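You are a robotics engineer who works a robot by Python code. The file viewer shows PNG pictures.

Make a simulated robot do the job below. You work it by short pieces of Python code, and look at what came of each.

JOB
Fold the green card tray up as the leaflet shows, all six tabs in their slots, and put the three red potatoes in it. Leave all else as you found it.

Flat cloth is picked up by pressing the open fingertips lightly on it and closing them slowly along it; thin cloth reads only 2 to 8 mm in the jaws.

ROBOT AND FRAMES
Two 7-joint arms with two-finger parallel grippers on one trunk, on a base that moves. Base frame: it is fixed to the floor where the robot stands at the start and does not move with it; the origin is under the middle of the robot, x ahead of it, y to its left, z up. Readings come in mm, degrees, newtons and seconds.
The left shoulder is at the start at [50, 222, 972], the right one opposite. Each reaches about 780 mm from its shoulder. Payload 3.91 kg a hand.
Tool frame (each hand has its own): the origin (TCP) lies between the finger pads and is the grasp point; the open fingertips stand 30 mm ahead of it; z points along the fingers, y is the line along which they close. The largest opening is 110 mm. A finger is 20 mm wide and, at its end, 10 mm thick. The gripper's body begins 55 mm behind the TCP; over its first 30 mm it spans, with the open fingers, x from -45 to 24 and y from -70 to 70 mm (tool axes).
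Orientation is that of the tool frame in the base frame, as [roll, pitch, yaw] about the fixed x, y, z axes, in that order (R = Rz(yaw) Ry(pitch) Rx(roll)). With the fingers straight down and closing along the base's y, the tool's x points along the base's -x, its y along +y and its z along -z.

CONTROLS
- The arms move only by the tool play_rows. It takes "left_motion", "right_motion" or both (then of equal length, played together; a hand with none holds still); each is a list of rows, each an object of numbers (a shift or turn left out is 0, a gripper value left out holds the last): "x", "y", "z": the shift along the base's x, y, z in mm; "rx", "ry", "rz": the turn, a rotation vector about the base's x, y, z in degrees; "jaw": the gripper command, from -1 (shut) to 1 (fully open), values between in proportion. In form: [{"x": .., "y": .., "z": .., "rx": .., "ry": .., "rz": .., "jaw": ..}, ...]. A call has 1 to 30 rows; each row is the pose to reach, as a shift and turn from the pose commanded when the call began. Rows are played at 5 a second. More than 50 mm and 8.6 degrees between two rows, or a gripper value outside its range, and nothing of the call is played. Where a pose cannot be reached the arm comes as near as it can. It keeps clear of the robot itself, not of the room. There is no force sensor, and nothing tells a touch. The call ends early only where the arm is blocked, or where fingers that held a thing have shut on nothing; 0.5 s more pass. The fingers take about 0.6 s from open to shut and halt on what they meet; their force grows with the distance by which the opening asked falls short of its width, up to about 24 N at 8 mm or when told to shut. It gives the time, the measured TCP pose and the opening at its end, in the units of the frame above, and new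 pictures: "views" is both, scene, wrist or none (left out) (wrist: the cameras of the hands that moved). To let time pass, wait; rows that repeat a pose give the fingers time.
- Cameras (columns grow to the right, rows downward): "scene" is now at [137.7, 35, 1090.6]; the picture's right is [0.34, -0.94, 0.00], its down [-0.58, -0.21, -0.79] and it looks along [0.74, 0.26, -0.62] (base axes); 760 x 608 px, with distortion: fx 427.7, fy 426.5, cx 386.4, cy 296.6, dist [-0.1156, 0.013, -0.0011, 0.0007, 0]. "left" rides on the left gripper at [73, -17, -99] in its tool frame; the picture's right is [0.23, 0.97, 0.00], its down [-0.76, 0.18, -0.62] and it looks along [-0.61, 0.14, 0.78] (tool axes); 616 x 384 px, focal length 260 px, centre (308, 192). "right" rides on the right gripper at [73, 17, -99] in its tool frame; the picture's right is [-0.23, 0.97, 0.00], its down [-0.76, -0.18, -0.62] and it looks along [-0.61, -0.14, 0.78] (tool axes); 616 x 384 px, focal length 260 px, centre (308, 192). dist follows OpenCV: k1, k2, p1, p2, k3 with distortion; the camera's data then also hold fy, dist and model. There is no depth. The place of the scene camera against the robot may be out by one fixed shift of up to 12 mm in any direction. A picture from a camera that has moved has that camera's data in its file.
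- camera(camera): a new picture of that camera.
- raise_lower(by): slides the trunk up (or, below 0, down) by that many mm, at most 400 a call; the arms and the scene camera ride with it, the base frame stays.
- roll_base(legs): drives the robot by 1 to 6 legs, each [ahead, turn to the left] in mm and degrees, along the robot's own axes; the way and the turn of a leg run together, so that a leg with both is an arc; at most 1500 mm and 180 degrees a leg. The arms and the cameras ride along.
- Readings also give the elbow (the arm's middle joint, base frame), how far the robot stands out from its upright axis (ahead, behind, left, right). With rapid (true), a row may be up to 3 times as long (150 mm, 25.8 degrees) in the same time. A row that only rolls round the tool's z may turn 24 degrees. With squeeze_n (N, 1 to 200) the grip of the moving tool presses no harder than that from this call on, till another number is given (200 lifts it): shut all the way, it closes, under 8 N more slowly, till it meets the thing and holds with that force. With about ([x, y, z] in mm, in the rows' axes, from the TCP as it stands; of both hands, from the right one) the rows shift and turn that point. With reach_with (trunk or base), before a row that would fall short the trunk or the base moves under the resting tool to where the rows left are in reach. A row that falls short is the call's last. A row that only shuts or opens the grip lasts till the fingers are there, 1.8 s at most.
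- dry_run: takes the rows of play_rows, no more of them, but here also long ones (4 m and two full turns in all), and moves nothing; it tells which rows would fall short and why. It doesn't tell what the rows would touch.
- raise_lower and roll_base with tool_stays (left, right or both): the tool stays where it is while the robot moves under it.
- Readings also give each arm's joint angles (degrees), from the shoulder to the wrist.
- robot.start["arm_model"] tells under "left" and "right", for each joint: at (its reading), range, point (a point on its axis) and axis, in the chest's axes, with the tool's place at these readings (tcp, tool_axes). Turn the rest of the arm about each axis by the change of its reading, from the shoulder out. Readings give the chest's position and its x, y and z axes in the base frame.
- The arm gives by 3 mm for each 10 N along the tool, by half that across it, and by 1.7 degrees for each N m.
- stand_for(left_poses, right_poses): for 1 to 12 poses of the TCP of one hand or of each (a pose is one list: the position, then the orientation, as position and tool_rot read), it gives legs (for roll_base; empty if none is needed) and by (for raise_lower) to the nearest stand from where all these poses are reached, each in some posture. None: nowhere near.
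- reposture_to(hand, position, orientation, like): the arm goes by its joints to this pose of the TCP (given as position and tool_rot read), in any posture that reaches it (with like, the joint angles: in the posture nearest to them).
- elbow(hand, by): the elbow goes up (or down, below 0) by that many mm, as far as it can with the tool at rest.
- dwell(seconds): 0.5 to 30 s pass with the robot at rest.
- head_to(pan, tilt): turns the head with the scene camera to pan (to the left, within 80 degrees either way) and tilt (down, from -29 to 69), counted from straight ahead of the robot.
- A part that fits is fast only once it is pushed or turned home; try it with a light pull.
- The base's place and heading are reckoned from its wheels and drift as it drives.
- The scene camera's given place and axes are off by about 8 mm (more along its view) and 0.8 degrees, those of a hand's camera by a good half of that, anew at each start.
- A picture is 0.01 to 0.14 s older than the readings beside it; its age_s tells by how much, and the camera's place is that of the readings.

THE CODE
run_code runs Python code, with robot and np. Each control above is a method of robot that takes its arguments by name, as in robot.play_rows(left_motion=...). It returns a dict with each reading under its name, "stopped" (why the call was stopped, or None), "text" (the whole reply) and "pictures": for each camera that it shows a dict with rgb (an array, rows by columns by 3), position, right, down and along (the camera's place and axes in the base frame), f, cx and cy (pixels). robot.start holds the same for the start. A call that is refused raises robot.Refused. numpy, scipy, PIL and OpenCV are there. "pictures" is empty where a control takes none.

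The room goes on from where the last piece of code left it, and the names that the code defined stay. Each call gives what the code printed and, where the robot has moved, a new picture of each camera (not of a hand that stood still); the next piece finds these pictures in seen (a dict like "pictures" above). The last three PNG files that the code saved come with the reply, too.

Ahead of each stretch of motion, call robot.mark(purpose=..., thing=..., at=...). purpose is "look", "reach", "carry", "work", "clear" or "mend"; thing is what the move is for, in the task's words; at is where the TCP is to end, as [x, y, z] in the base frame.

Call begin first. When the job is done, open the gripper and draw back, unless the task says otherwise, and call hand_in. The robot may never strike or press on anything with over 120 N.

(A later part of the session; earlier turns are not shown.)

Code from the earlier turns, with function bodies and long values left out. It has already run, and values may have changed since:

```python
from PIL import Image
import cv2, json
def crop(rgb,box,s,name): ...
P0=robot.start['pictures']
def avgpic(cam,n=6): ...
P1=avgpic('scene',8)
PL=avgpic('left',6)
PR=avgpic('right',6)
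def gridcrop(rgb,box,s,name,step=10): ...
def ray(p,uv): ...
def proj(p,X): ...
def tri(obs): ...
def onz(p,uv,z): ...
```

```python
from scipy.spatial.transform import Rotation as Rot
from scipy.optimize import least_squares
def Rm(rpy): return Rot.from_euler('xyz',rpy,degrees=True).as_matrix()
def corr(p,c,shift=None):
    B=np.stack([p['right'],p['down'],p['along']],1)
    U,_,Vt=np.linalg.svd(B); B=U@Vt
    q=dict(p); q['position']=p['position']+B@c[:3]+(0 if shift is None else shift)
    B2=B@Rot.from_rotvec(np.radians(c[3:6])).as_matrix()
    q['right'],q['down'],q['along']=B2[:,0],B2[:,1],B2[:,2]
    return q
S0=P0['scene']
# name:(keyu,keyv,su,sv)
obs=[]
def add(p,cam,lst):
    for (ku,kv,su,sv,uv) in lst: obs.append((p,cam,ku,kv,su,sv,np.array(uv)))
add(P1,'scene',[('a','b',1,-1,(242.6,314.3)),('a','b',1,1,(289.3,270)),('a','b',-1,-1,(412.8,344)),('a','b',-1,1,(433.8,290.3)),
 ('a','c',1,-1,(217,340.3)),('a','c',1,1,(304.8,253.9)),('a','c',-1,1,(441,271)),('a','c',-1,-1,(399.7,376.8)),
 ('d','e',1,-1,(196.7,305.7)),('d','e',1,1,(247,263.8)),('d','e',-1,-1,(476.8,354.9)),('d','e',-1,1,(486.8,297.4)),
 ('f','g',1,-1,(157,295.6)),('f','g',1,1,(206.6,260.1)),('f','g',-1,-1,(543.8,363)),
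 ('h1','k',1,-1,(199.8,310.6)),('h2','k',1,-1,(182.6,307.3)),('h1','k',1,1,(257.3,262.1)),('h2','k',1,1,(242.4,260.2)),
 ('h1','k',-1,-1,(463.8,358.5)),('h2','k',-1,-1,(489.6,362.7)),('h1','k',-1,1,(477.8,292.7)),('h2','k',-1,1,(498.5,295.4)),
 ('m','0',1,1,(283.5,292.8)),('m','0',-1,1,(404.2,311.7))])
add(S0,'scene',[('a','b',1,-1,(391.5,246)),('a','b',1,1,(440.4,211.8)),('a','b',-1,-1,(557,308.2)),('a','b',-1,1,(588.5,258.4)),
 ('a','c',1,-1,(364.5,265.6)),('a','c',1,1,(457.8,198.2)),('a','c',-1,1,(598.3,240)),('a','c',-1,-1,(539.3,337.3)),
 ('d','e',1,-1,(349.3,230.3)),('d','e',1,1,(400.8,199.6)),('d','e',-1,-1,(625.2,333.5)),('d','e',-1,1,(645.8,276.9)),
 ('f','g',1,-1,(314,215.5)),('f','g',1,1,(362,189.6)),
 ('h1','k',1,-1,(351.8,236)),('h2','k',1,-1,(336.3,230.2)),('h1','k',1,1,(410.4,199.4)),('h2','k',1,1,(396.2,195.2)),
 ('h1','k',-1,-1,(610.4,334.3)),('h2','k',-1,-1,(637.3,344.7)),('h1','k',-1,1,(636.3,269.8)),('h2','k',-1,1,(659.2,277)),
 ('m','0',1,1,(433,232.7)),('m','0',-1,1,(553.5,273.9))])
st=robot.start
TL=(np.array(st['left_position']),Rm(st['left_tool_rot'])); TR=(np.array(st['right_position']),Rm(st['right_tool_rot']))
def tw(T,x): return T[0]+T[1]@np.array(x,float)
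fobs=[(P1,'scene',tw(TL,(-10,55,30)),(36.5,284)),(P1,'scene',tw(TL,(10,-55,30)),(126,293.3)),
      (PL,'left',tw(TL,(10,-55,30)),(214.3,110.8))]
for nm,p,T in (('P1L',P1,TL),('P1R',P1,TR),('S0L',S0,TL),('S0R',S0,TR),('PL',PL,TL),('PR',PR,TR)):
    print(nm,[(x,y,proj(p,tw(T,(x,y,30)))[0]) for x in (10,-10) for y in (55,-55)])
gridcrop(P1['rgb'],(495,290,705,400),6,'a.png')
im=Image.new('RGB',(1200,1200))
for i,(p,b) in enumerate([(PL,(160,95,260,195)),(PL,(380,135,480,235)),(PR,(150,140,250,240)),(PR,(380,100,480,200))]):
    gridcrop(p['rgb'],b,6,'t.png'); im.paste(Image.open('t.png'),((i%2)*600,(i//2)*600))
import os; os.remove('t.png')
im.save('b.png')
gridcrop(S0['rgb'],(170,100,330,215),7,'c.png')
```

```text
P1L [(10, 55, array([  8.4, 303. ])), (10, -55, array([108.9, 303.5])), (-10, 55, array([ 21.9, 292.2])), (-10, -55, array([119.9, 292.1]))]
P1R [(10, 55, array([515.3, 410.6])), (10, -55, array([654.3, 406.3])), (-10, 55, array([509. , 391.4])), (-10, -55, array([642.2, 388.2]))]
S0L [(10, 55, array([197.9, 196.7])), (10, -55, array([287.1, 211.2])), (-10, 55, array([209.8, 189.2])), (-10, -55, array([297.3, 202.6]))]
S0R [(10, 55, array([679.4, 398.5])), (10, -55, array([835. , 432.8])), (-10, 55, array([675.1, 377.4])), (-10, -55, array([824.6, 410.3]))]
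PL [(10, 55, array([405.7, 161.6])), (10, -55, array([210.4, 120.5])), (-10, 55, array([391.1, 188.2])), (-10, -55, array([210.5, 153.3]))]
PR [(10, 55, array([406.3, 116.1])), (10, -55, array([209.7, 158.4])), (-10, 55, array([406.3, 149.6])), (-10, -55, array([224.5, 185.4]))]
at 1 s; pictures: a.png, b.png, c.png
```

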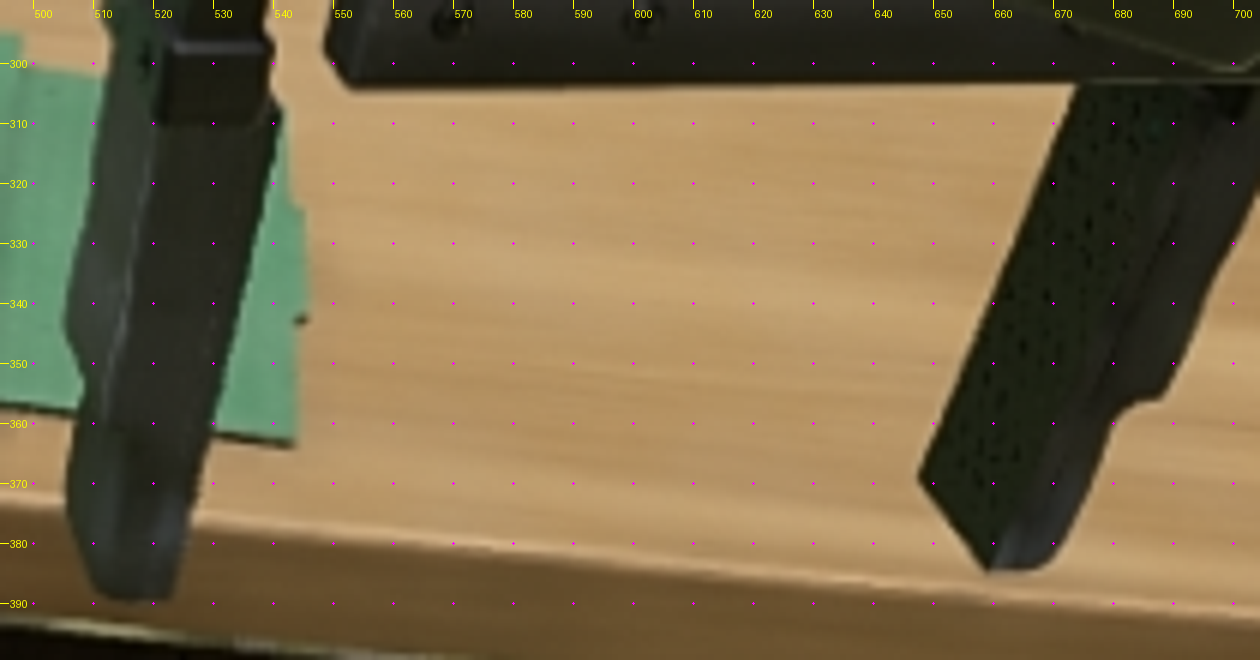

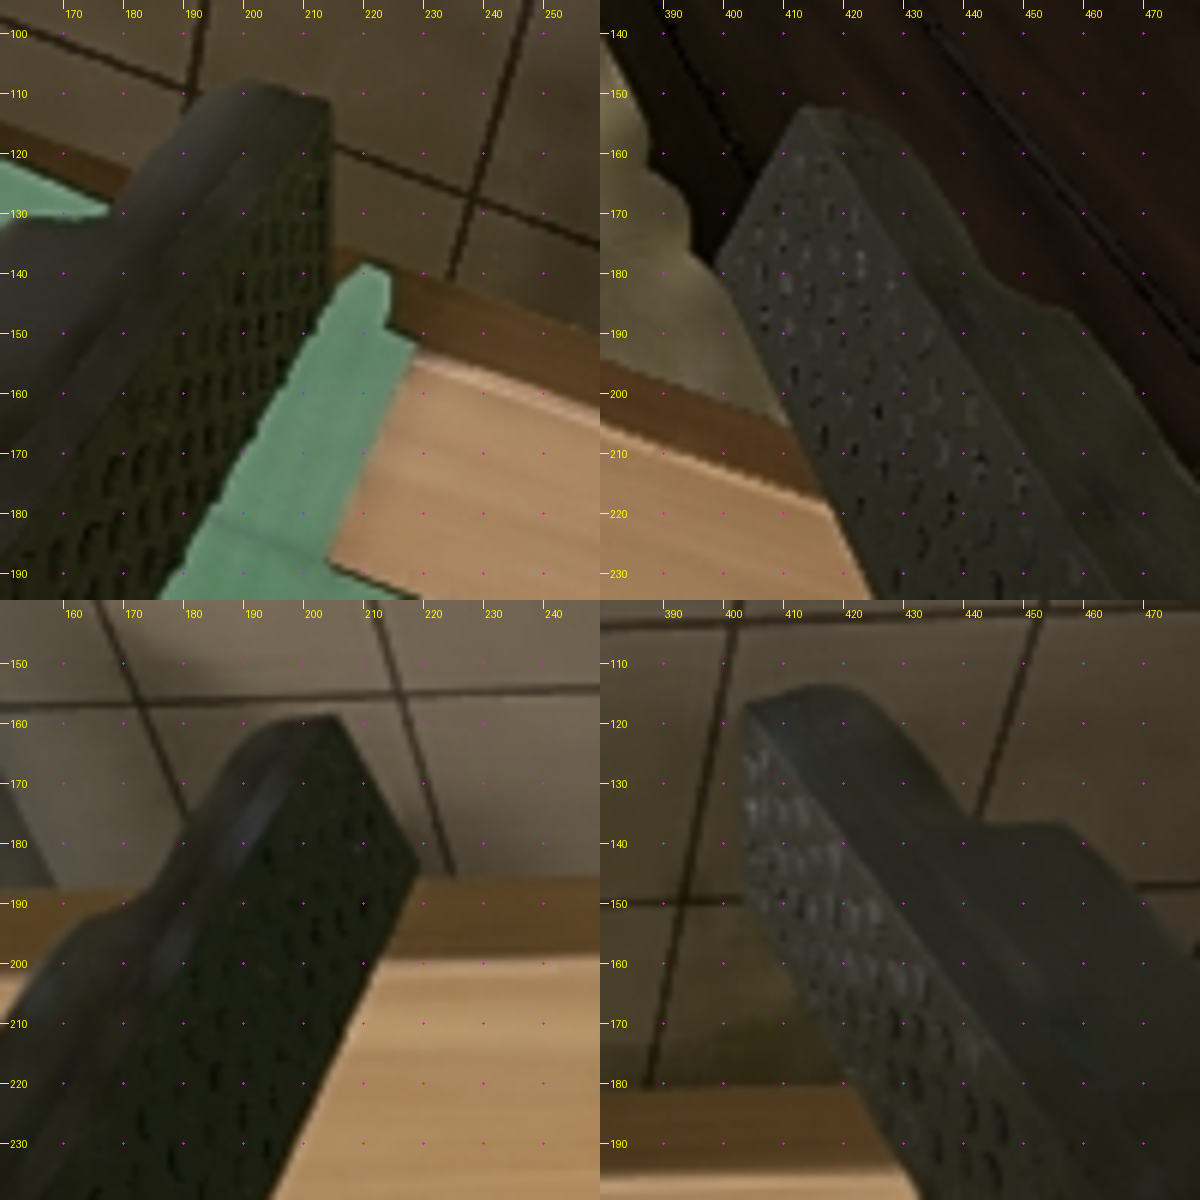

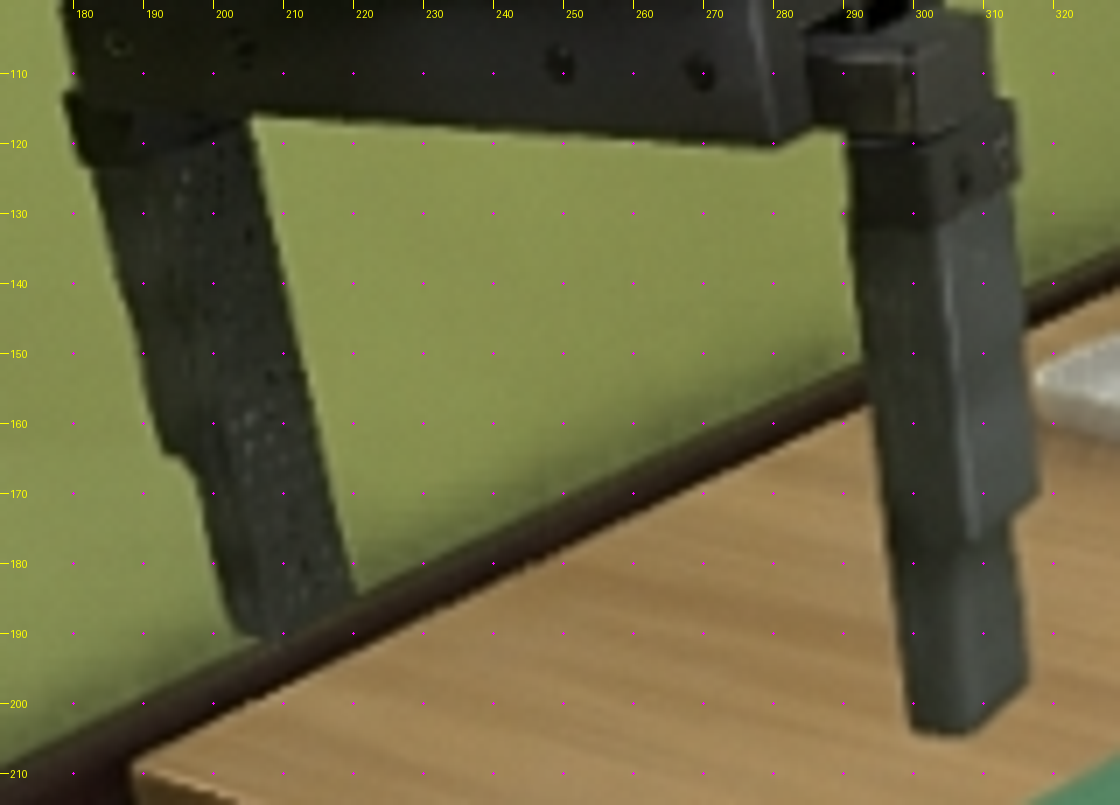

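```python
add(PL,'left',[('d','e',1,-1,(269.3,211)),('a','b',1,-1,(214.2,188.7)),('m','0',-1,1,(17.8,158.8)),('a','c',1,-1,(229,152)),('h1','k',1,-1,(263.5,202)),('h2','k',1,-1,(283,209.8))])
add(PR,'right',[('d','e',-1,-1,(372.3,214.3)),('f','g',-1,-1,(307.3,214.3)),('a','b',-1,-1,(435.8,217.2)),('d','e',1,1,(600.3,289.3)),('h1','k',-1,-1,(385.3,208.3)),('h2','k',-1,-1,(361,206.7))])
fobs=[(P1,'scene',TL,(-10,55,30),(36.5,284)),(P1,'scene',TL,(10,-55,30),(126,293.3)),(P1,'scene',TL,(10,55,30),(25,293.5)),
 (P1,'scene',TR,(10,55,30),(523,389.6)),(P1,'scene',TR,(10,-55,30),(659,385)),(P1,'scene',TR,(-10,-55,30),(647.3,369)),
 (S0,'scene',TL,(-10,55,30),(220.6,184.6)),(S0,'scene',TL,(10,-55,30),(299.6,204.2)),(S0,'scene',TR,(10,55,30),(684,376.7)),
 (PL,'left',TL,(10,-55,30),(214.5,111.3)),(PL,'left',TL,(-10,-55,30),(215,142.5)),(PL,'left',TL,(10,55,30),(413,152)),(PL,'left',TL,(-10,55,30),(398.5,178.5)),
 (PR,'right',TR,(10,-55,30),(205.5,158.3)),(PR,'right',TR,(-10,-55,30),(219.7,183.8)),(PR,'right',TR,(10,55,30),(403.3,116.7)),(PR,'right',TR,(-10,55,30),(403.2,149))]
keys=['a','b','c','d','e','f','g','h1','h2','k','m']
def cardpt(x,u,v):
    t=np.radians(x[2]); U=np.array([-np.sin(t),np.cos(t),0]); V=np.array([np.cos(t),np.sin(t),0])
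    return np.array([x[0],x[1],x[3]])+u*U+v*V
def unpack(x):
    D=dict(zip(keys,x[4:15])); D['0']=0
    C={'scene':x[15:21],'left':x[21:27],'right':x[27:33]}; return D,C,x[33:36]
def res(x,pr=False):
    D,C,sh=unpack(x); r=[]
    for p,cam,ku,kv,su,sv,uv in obs:
        e=proj(corr(p,C[cam],sh if cam=='scene' else None),cardpt(x,su*D[ku],sv*D[kv]))[0]-uv; r+=list(e/0.5)
        if pr and np.abs(e).max()>0.9: print(cam,ku,kv,su,sv,e)
    for p,cam,T,t,uv in fobs:
        t=np.array(t,float); t[0]*=x[36]/10; t[2]+=x[37]
        e=proj(corr(p,C[cam],sh if cam=='scene' else None),tw(T,t))[0]-uv; r+=list(e/1.0)
        if pr: print(cam,t,e)
    r+=list(C['scene']/np.array([5,5,8,.5,.5,.5]))+list(C['left']/np.array([3,3,4,.3,.3,.3]))+list(C['right']/np.array([3,3,4,.3,.3,.3]))+list(sh/6)+[(x[36]-10)/0.5,x[37]/0.5]
    return np.array(r)
x0=np.array([660,70,-12,765,120,65,125,200,65,270,62,180,210,75,95]+[0]*21+[10,0],float)
s=least_squares(res,x0); X=s.x; res(X,True)
cov=np.linalg.inv(s.jac.T@s.jac)
np.set_printoptions(precision=2,suppress=True)
print(X[:4],np.sqrt(np.diag(cov))[:4]); print(unpack(X),X[36:],s.cost)
```

```text
scene [-9.5 55.  30. ] [ 0.2 -0.2]
scene [  9.5 -55.   30. ] [-1.1 -0.8]
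scene [ 9.5 55.  30. ] [-0.4 -0.2]
scene [ 9.5 55.  30. ] [ 0.9 -0. ]
scene [  9.5 -55.   30. ] [-1.5  0. ]
scene [ -9.5 -55.   30. ] [-1.3  0.4]
scene [-9.5 55.  30. ] [-0.1 -0.4]
scene [  9.5 -55.   30. ] [-1.1 -0.6]
scene [ 9.5 55.  30. ] [0.9 0.1]
left [  9.5 -55.   30. ] [ 0.3 -0.6]
left [ -9.5 -55.   30. ] [-0.3  0.5]
left [ 9.5 55.  30. ] [-0.6  0.3]
left [-9.5 55.  30. ] [-0.5 -0. ]
right [  9.5 -55.   30. ] [ 0.1 -0.5]
right [ -9.5 -55.   30. ] [ 0.1 -0.2]
right [ 9.5 55.  30. ] [-0.6  0.2]
right [-9.5 55.  30. ] [-0.4 -0.2]
[664.27  73.93 -16.65 760.92] [1.35 0.39 0.09 1.07]
({'a': np.float64(123.90633615204052), 'b': np.float64(70.58648684164432), 'c': np.float64(134.1231379914497), 'd': np.float64(204.999874814134), 'e': np.float64(70.17611112621152), 'f': np.float64(285.9408931577406), 'g': np.float64(64.38044286876635), 'h1': np.float64(190.74480055989295), 'h2': np.float64(221.50245474039605), 'k': np.float64(81.25207577731227), 'm': np.float64(95.31369096623742), '0': 0}, {'scene': array([ -4.84,   8.76, -12.26,   0.54,   0.17,   0.41]), 'left': array([-3.44,  4.41,  2.12, -0.3 ,  0.03,  0.29]), 'right': array([ 2.21,  0.21,  0.79, -0.01,  0.08, -0.43])}, array([-2.41,  5.49, -6.03])) [9.45 0.  ] 32.052958371383745
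at 1 s; pictures: none, as the robot has not moved
```

```python
D,CAL,SH=unpack(X)
def fix(p,cam): return corr(p,CAL[cam],SH if cam=='scene' else None)
def rect(p,org,U,V,ur,vr,s,name=None,step=50):
    # image right = -U, image up = +V
    us=np.arange(ur[1],ur[0],-1/s); vs=np.arange(vr[1],vr[0],-1/s)
    uu,vv=np.meshgrid(us,vs)
    W=org+uu.reshape(-1,1)*U+vv.reshape(-1,1)*V
    px=proj(p,W).astype(np.float32).reshape(len(vs),len(us),2)
    im=cv2.remap(p['rgb'],px[...,0],px[...,1],cv2.INTER_CUBIC)
    im=Image.fromarray(im); from PIL import ImageDraw; d=ImageDraw.Draw(im)
    for u in range(int(np.ceil(ur[0]/step))*step,int(ur[1]),step):
        d.text(((ur[1]-u)*s,0),str(u),fill=(255,255,0))
        for v in range(int(np.ceil(vr[0]/step))*step,int(vr[1]),step):
            Xx,Y=(ur[1]-u)*s,(vr[1]-v)*s; d.point([(Xx,Y),(Xx+1,Y),(Xx,Y+1),(Xx-1,Y),(Xx,Y-1)],fill=(255,0,255)); d.text((0,Y-5),str(v),fill=(255,255,0))
    if name: im.save(name)
    return im
t=np.radians(X[2]); U=np.array([-np.sin(t),np.cos(t),0]); V=np.array([np.cos(t),np.sin(t),0]); O=np.array([X[0],X[1],X[3]])
Q1=fix(P1,'scene')
rect(Q1,O,U,V,(-310,310),(-170,170),2.2,'a.png',20)
rect(Q1,np.array([0,0,758.]),np.array([0,1.,0]),np.array([1.,0,0]),(-700,700),(300,1300),0.9,'b.png',100)
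rect(Q1,O,U,V,(-230,-80),(-160,-20),8,'c.png',10)
```

```text
at 1 s; pictures: a.png, b.png, c.png
```

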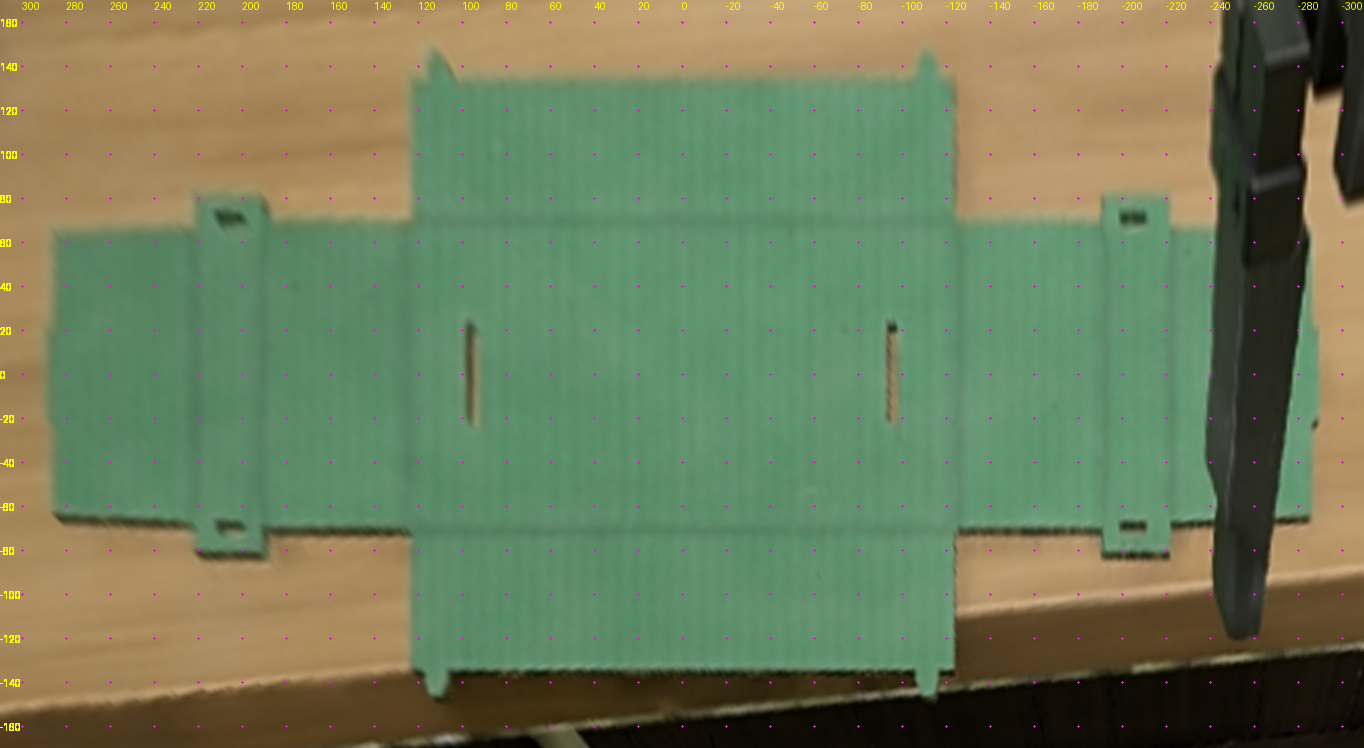

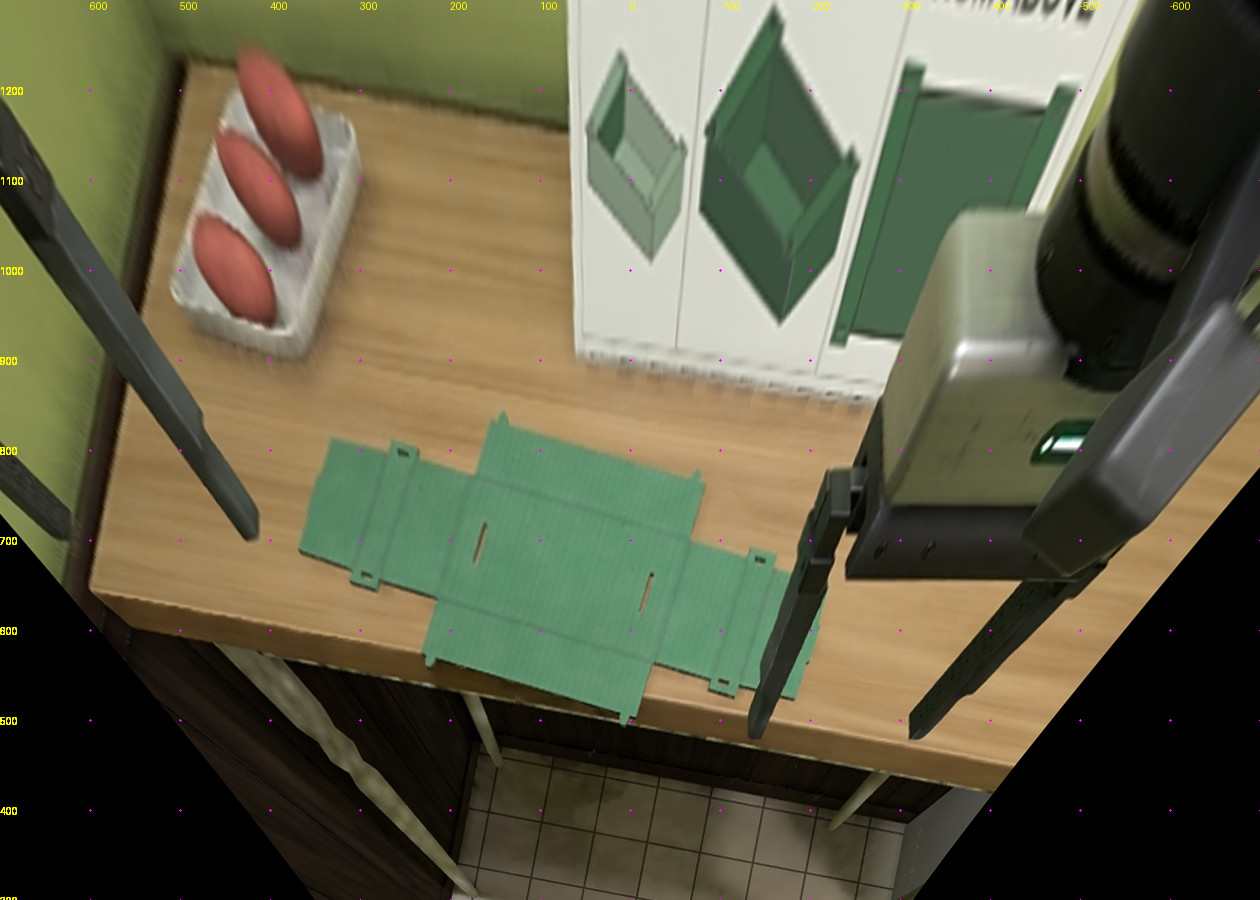

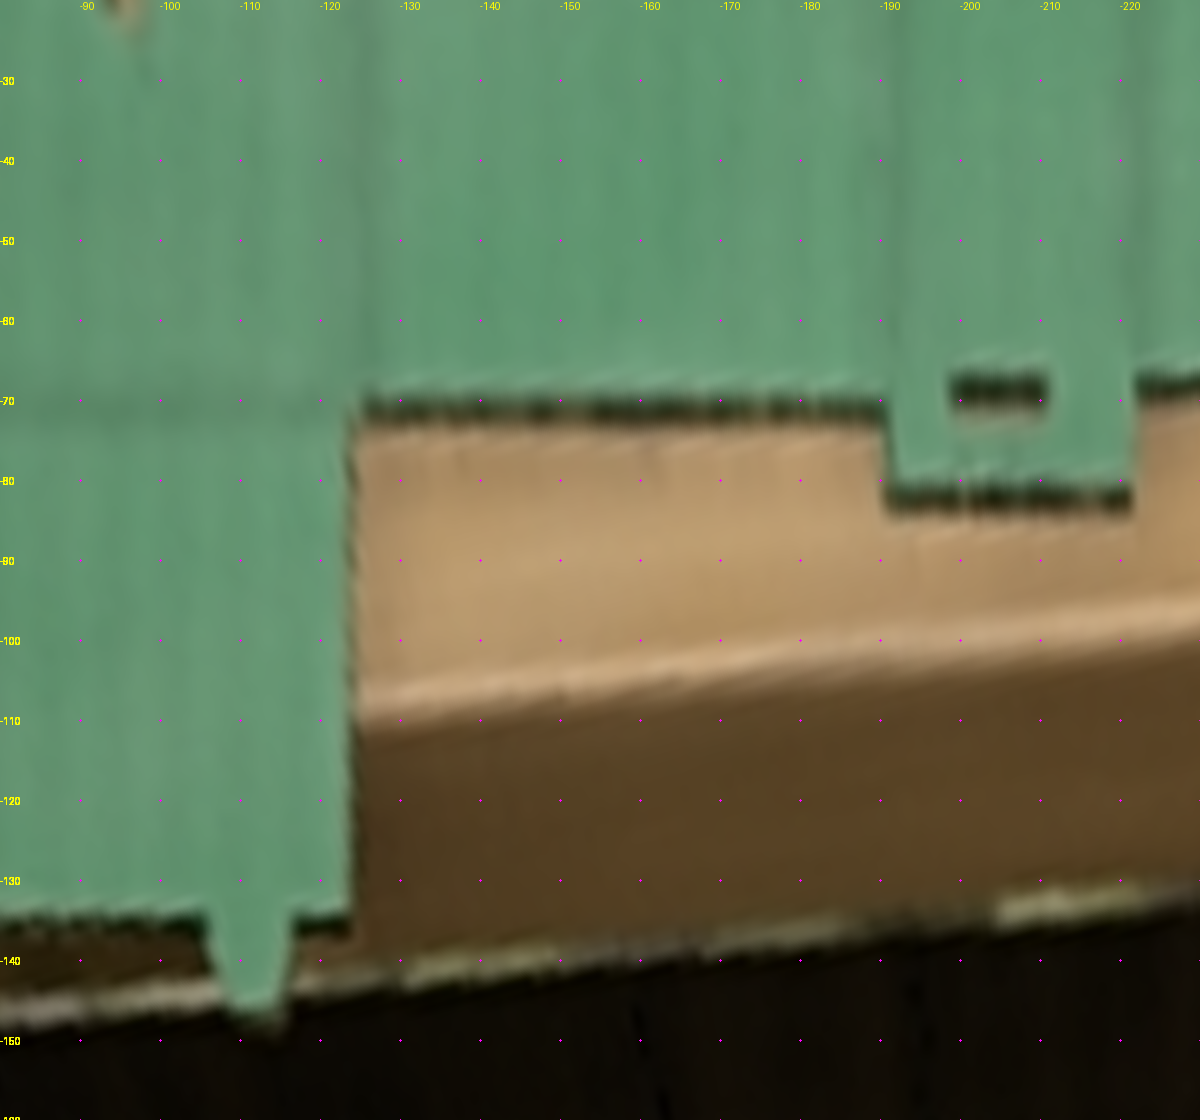

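```python
Z=np.array([0,0,1.])
def W(u,v,h): return O+u*U+v*V+h*Z     # h above the card's top
def rv(axis,deg): return Rot.from_rotvec(np.radians(deg)*np.array(axis)/np.linalg.norm(axis)).as_matrix()
def Rdown(xdir):
    x=np.array(xdir,float); z=-Z; return np.stack([x,np.cross(z,x),z],1)
def rpy(R): return list(Rot.from_matrix(R).as_euler('xyz',degrees=True))
def row(T0,p,R,jaw=None):
    d=p-T0[0]; w=np.degrees(Rot.from_matrix(R@T0[1].T).as_rotvec())
    r=dict(x=float(d[0]),y=float(d[1]),z=float(d[2]),rx=float(w[0]),ry=float(w[1]),rz=float(w[2]))
    if jaw is not None: r['jaw']=float(np.clip(jaw/55-1,-1,1))
    return r
def at(P,R,t): return (P-R@np.array(t,float),R)   # tool point t at world P
RLv=Rdown(U); Ru=Rdown(-V)
print(RLv[:,1],V)
off=np.array([230,0,150.])
Lk=[at(W(75,-134,-3),rv(U,-20)@RLv,(0,-20,15)),at(W(75,-40,58),RLv,(0,-20,15)),at(W(85,134,-3),rv(U,3)@RLv,(0,40,30)),at(W(85,40,58),RLv,(0,20,15)),
    at(W(289,0,-3),Ru,(0,40,30)),at(W(270,0,40),rv(V,-45)@Ru,(0,20,15)),at(W(124,0,160),rv(V,-10)@Ru,(0,20,15)),at(W(40,0,0),Ru,(0,0,30)),at(W(40,0,0),RLv,(0,0,30))]
Rk=[at(W(-50,0,0),Ru,(0,0,30)),at(W(-289,0,-3),Ru,(0,-40,30)),at(W(-270,0,40),rv(V,45)@Ru,(0,-20,15)),at(W(-124,0,160),rv(V,10)@Ru,(0,-20,15)),at(W(-110,0,68),Ru,(0,0,30))]
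for k in Lk: print(k[0],k[1][:,2])
print(robot.dry_run(left_motion=[row(TL,p-off,R) for p,R in Lk])['text'])
print(robot.dry_run(right_motion=[row(TR,p-off,R) for p,R in Rk])['text'])
for uv in [(189,224),(216,209),(236,198)]: print(onz(Q1,uv,785))
```

```text
[ 0.96 -0.29  0.  ] [ 0.96 -0.29  0.  ]
[570.47 180.27 778.86] [ 0.33 -0.1  -0.94]
[666.6  151.52 833.92] [-0. -0. -1.]
[780.24 127.96 789.97] [-0.05  0.01 -1.  ]
[707.79 149.63 833.92] [-0. -0. -1.]
[735.63 312.48 787.92] [-0. -0. -1.]
[740.63 329.22 825.67] [-0.2  -0.68 -0.71]
[694.91 176.35 939.16] [-0.05 -0.17 -0.98]
[675.73 112.25 790.92] [-0. -0. -1.]
[675.73 112.25 790.92] [-0. -0. -1.]
every row is in reach
every row is in reach
[925.1  404.37 785.  ]
[1010.57  377.25  785.  ]
[1083.19  354.37  785.  ]
at 1 s; pictures: scene
```

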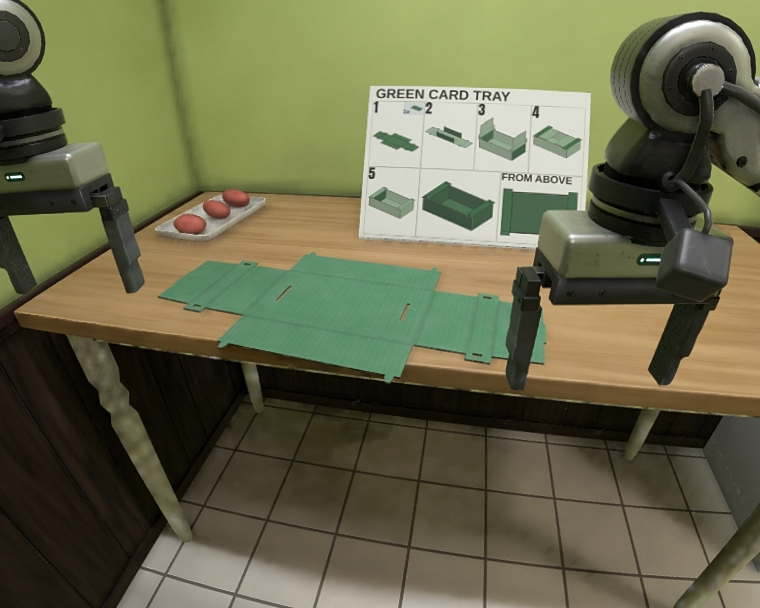

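```python
robot.mark(purpose="reach",thing="green card tray",at=[606,-150,1047])
r=robot.raise_lower(by=150); print(r['stopped'])
r=robot.roll_base(legs=[[230,0]]); print(r['stopped'])
P2=r['pictures']['scene']; r2=r
r=robot.head_to(pan=12,tilt=55); print(r['text'])
P3=avgpic('scene'); PL3=avgpic('left'); PR3=avgpic('right'); r3=r
Image.fromarray(P2['rgb']).save('a.png');Image.fromarray(PL3['rgb']).save('b.png');Image.fromarray(PR3['rgb']).save('c.png')
```

```text
None
None
time: 7.0
left_position: [699.7, 308.1, 1081.0]
left_tool_rot: [180.0, -0.1, -179.9]
left_width: 110.1
left_joint angles: [95.8, 52.0, -69.6, 87.3, 92.7, -115.1, 36.5]
left_elbow: [475.5, 449.2, 1148.5]
right_position: [605.6, -148.4, 1047.3]
right_tool_rot: [179.8, 0.1, -179.9]
right_width: 110.1
right_joint angles: [85.4, 39.2, -60.9, 114.1, -82.2, 115.2, -104.2]
right_elbow: [521.2, -396.9, 1113.9]
trunk travel left (down, up): [-363.0, 119.0]
robot x, y, heading: [230.7, 2.6, 0.2]
stands out: [515.0, 293.0, 514.0, 466.0]
chest position: [231.9, 1.8, 1122.0]
chest axes: [[1.0, 0.0011, 0.0], [-0.0011, 1.0, 0.0], [0.0, 0.0, 1.0]]
head pan, tilt: [11.9, 54.9]
at 7 s; pictures: scene, right, left, a.png, b.png, c.png
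```

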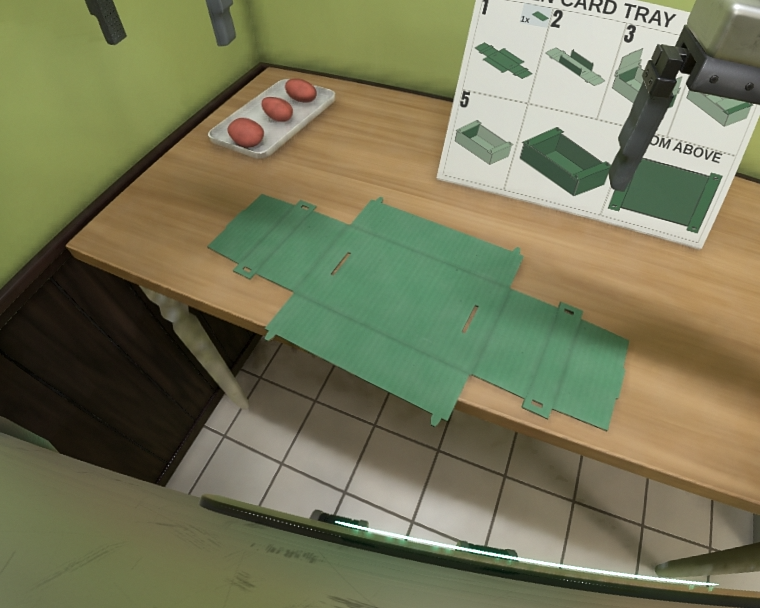

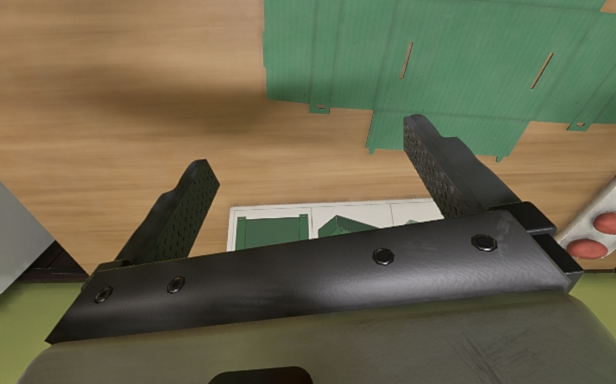

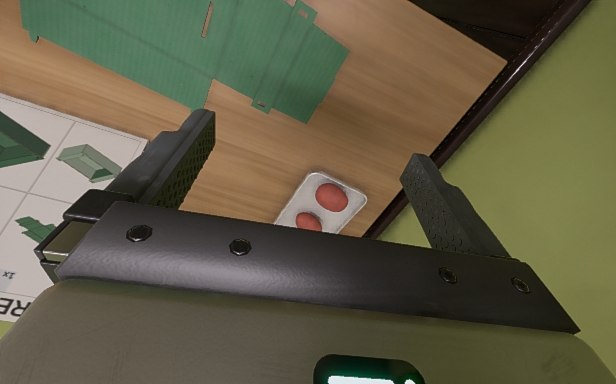

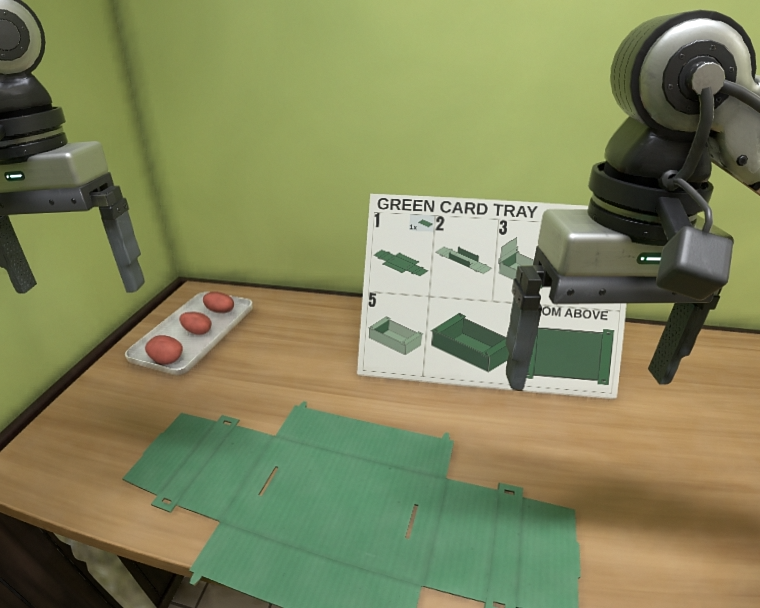

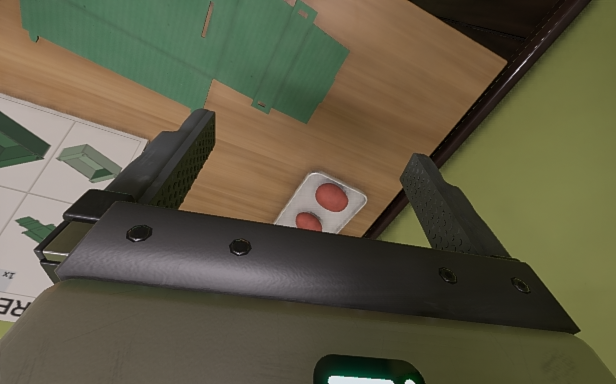

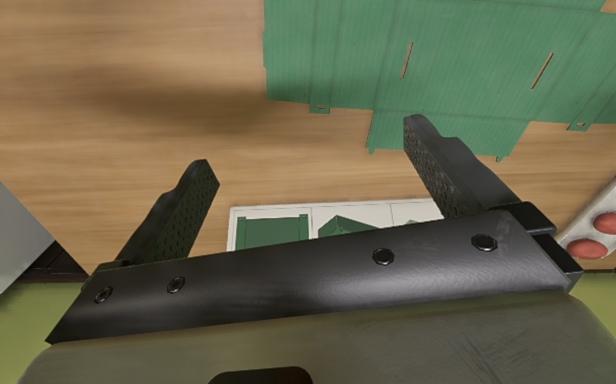

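```python
from scipy.ndimage import map_coordinates
from PIL import ImageDraw
def outline(d):
    segs=[]
    for su in (1,-1):
        for sv in (1,-1):
            q=[((0,d['c']),(104,d['c'])),((d['a'],d['c']),(d['a'],d['b'])),((d['a'],d['b']),(d['h1'],d['b'])),((d['h1'],d['b']),(d['h1'],d['k'])),((d['h1'],d['k']),(d['h2'],d['k'])),((d['h2'],d['k']),(d['h2'],d['g0'])),((d['h2'],d['g0']),(d['f'],d['g'])),((d['f'],d['g']),(d['f'],26)),((d['ft'],18),(d['ft'],0))]
            for A,B in q:
                A=np.array(A,float);B=np.array(B,float); t=(B-A)/np.linalg.norm(B-A); n=np.array([-t[1],t[0]])
                m=np.array([su,sv]); segs.append((A*m,B*m,n*m))
    return segs
def findedge(img,p,n,rng=3.5):
    ts=np.arange(-rng-1.5,rng+1.51,0.1)
    pts=p[None]+ts[:,None]*n[None]
    if pts.min()<1 or pts[:,0].max()>img.shape[1]-2 or pts[:,1].max()>img.shape[0]-2: return None
    c=np.stack([map_coordinates(img[...,k],[pts[:,1],pts[:,0]],order=1) for k in range(3)],1)
    ins=c[:10].mean(0); out=c[-10:].mean(0)
    if ins[1]-ins[0]<20 or out[0]-out[1]<5 or out.sum()<150: return None
    dd=np.linalg.norm(c-ins,axis=1); th=0.5*min(dd.max(),1e9)
    i=np.argmax(dd>0.45*np.linalg.norm(out-ins)); th=0.5*dd[i:i+12].max(); i=np.argmax(dd>th)
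    return pts[i]
dk=['a','b','c','f','g','g0','ft','h1','h2','k']
d0=dict(a=123.5,b=70,c=134,f=286,g=64.4,g0=67,ft=288.5,h1=190.7,h2=221.5,k=81.2)
views=[(S0,'scene',0),(P1,'scene',0),(PL,'left',0),(PR,'right',0),(P2,'scene',1),(P3,'scene',1),(PL3,'left',1),(PR3,'right',1)]
y=np.concatenate([X[:4],X[:3],[d0[k] for k in dk],X[15:38]])
def unp(y):
    poses=[y[:4],np.r_[y[4:7],y[3]]]; d=dict(zip(dk,y[7:17])); C={'scene':y[17:23],'left':y[23:29],'right':y[29:35]}; return poses,d,C,y[35:38]
def cps(x,uv):
    t=np.radians(x[2]); U=np.array([-np.sin(t),np.cos(t),0]); V=np.array([np.cos(t),np.sin(t),0])
    uv=np.atleast_2d(uv); return np.array([x[0],x[1],x[3]])+uv[:,:1]*U+uv[:,1:2]*V
def gather(y,rng):
    poses,d,C,sh=unp(y); out=[]
    for p,cam,k in views:
        q=corr(p,C[cam],sh if cam=='scene' else None); img=p['rgb'].astype(float); L=[]
        for si,(A,B,n) in enumerate(outline(d)):
            ln=np.linalg.norm(B-A); m=max(1,int(ln/8))
            for fr in (np.arange(m)+1)/(m+1):
                c=A+(B-A)*fr; t=(B-A)/ln
                w=cps(poses[k],[c,c+t,c+n])
                if ((w[0]-q['position'])@q['along'])/np.linalg.norm(w[0]-q['position'])<0.55: continue
                pp=proj(q,w); tt=pp[1]-pp[0]; tt/=np.linalg.norm(tt); nn=np.array([-tt[1],tt[0]]); nn*=np.sign(nn@(pp[2]-pp[0]))
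                e=findedge(img,pp[0],nn,rng)
                if e is not None: L.append((si,fr,*e,*nn))
        out.append(np.array(L))
    return out
def res2(y,G,pr=False):
    poses,d,C,sh=unp(y); sg=outline(d); A=np.array([s[0] for s in sg]);B=np.array([s[1] for s in sg]); r=[]
    for (p,cam,k),L in zip(views,G):
        si=L[:,0].astype(int); c=A[si]+(B[si]-A[si])*L[:,1:2]
        e=((proj(corr(p,C[cam],sh if cam=='scene' else None),cps(poses[k],c))-L[:,2:4])*L[:,4:6]).sum(1); r+=list(e/0.7)
        if pr: print(cam,k,len(e),np.median(np.abs(e)),e.mean())
    for p,cam,T,t,uv in fobs:
        t=np.array(t,float); t[0]*=y[38]/10; t[2]+=y[39]
        r+=list((proj(corr(p,C[cam],sh if cam=='scene' else None),tw(T,t))[0]-uv)/0.8)
    r+=list(C['scene']/np.array([7,7,12,.7,.7,.7]))+list(C['left']/np.array([4,4,5,.4,.4,.4]))+list(C['right']/np.array([4,4,5,.4,.4,.4]))+list(sh/8)+[(y[38]-10)/0.5,y[39]/0.5]
    return np.array(r)
for rng in (5,3,2):
    G=gather(y,rng); s=least_squares(res2,y,args=(G,),loss='soft_l1',f_scale=1.5); y=s.x
res2(y,G,True); print(unp(y),y[38:]); print(np.sqrt(np.diag(np.linalg.inv(s.jac.T@s.jac)))[:7])
def setframe(x):
    global U,V,O
    t=np.radians(x[2]); U=np.array([-np.sin(t),np.cos(t),0]); V=np.array([np.cos(t),np.sin(t),0]); O=np.array([x[0],x[1],x[3]])
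poses,DD,CAL,SH=unp(y); setframe(poses[1]); CP=poses[1].copy()
rect(fix(P3,'scene'),O,U,V,(-310,310),(-170,170),2.2,'a.png',20)
rect(fix(P3,'scene'),O,U,V,(-230,-80),(-160,-20),8,'b.png',10)
rect(fix(P2,'scene'),O,U,V,(-230,-80),(20,160),8,'c.png',10)
```

```text
scene 0 139 0.103035164983281 0.11621587576077057
scene 0 148 0.09817960261295033 0.17836276250016486
left 0 44 0.2145236184152328 -0.0661004989345273
right 0 29 0.30272626597743457 0.09768367823045886
scene 1 153 0.10687402576828751 -0.08586793079707965
scene 1 183 0.11422492765263903 -0.04550779320113893
left 1 80 0.11826258936010131 -0.027316182564793366
right 1 78 0.23571146659357498 0.1894508025031139
([array([661.34,  73.74, -16.64, 763.13]), array([667.5 ,  73.5 , -16.79, 763.13])], {'a': np.float64(122.49388712771388), 'b': np.float64(69.50416468847226), 'c': np.float64(133.65911340970626), 'f': np.float64(284.09286586176006), 'g': np.float64(63.86904092330423), 'g0': np.float64(66.86366866645307), 'ft': np.float64(287.00186425234386), 'h1': np.float64(190.20368510102188), 'h2': np.float64(220.21027030348043), 'k': np.float64(80.34728284107987)}, {'scene': array([ -5.6 ,   8.39, -12.93,   0.65,   0.19,   0.38]), 'left': array([-2.43,  5.83,  1.69,  0.14, -0.35,  0.41]), 'right': array([ 1.75,  0.4 ,  0.5 ,  0.06,  0.16, -0.33])}, array([-2.06,  5.28, -7.59])) [9.43 0.  ]
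[0.77 0.29 0.06 0.85 0.4  0.27 0.05]
at 7 s; pictures: a.png, b.png, c.png
```

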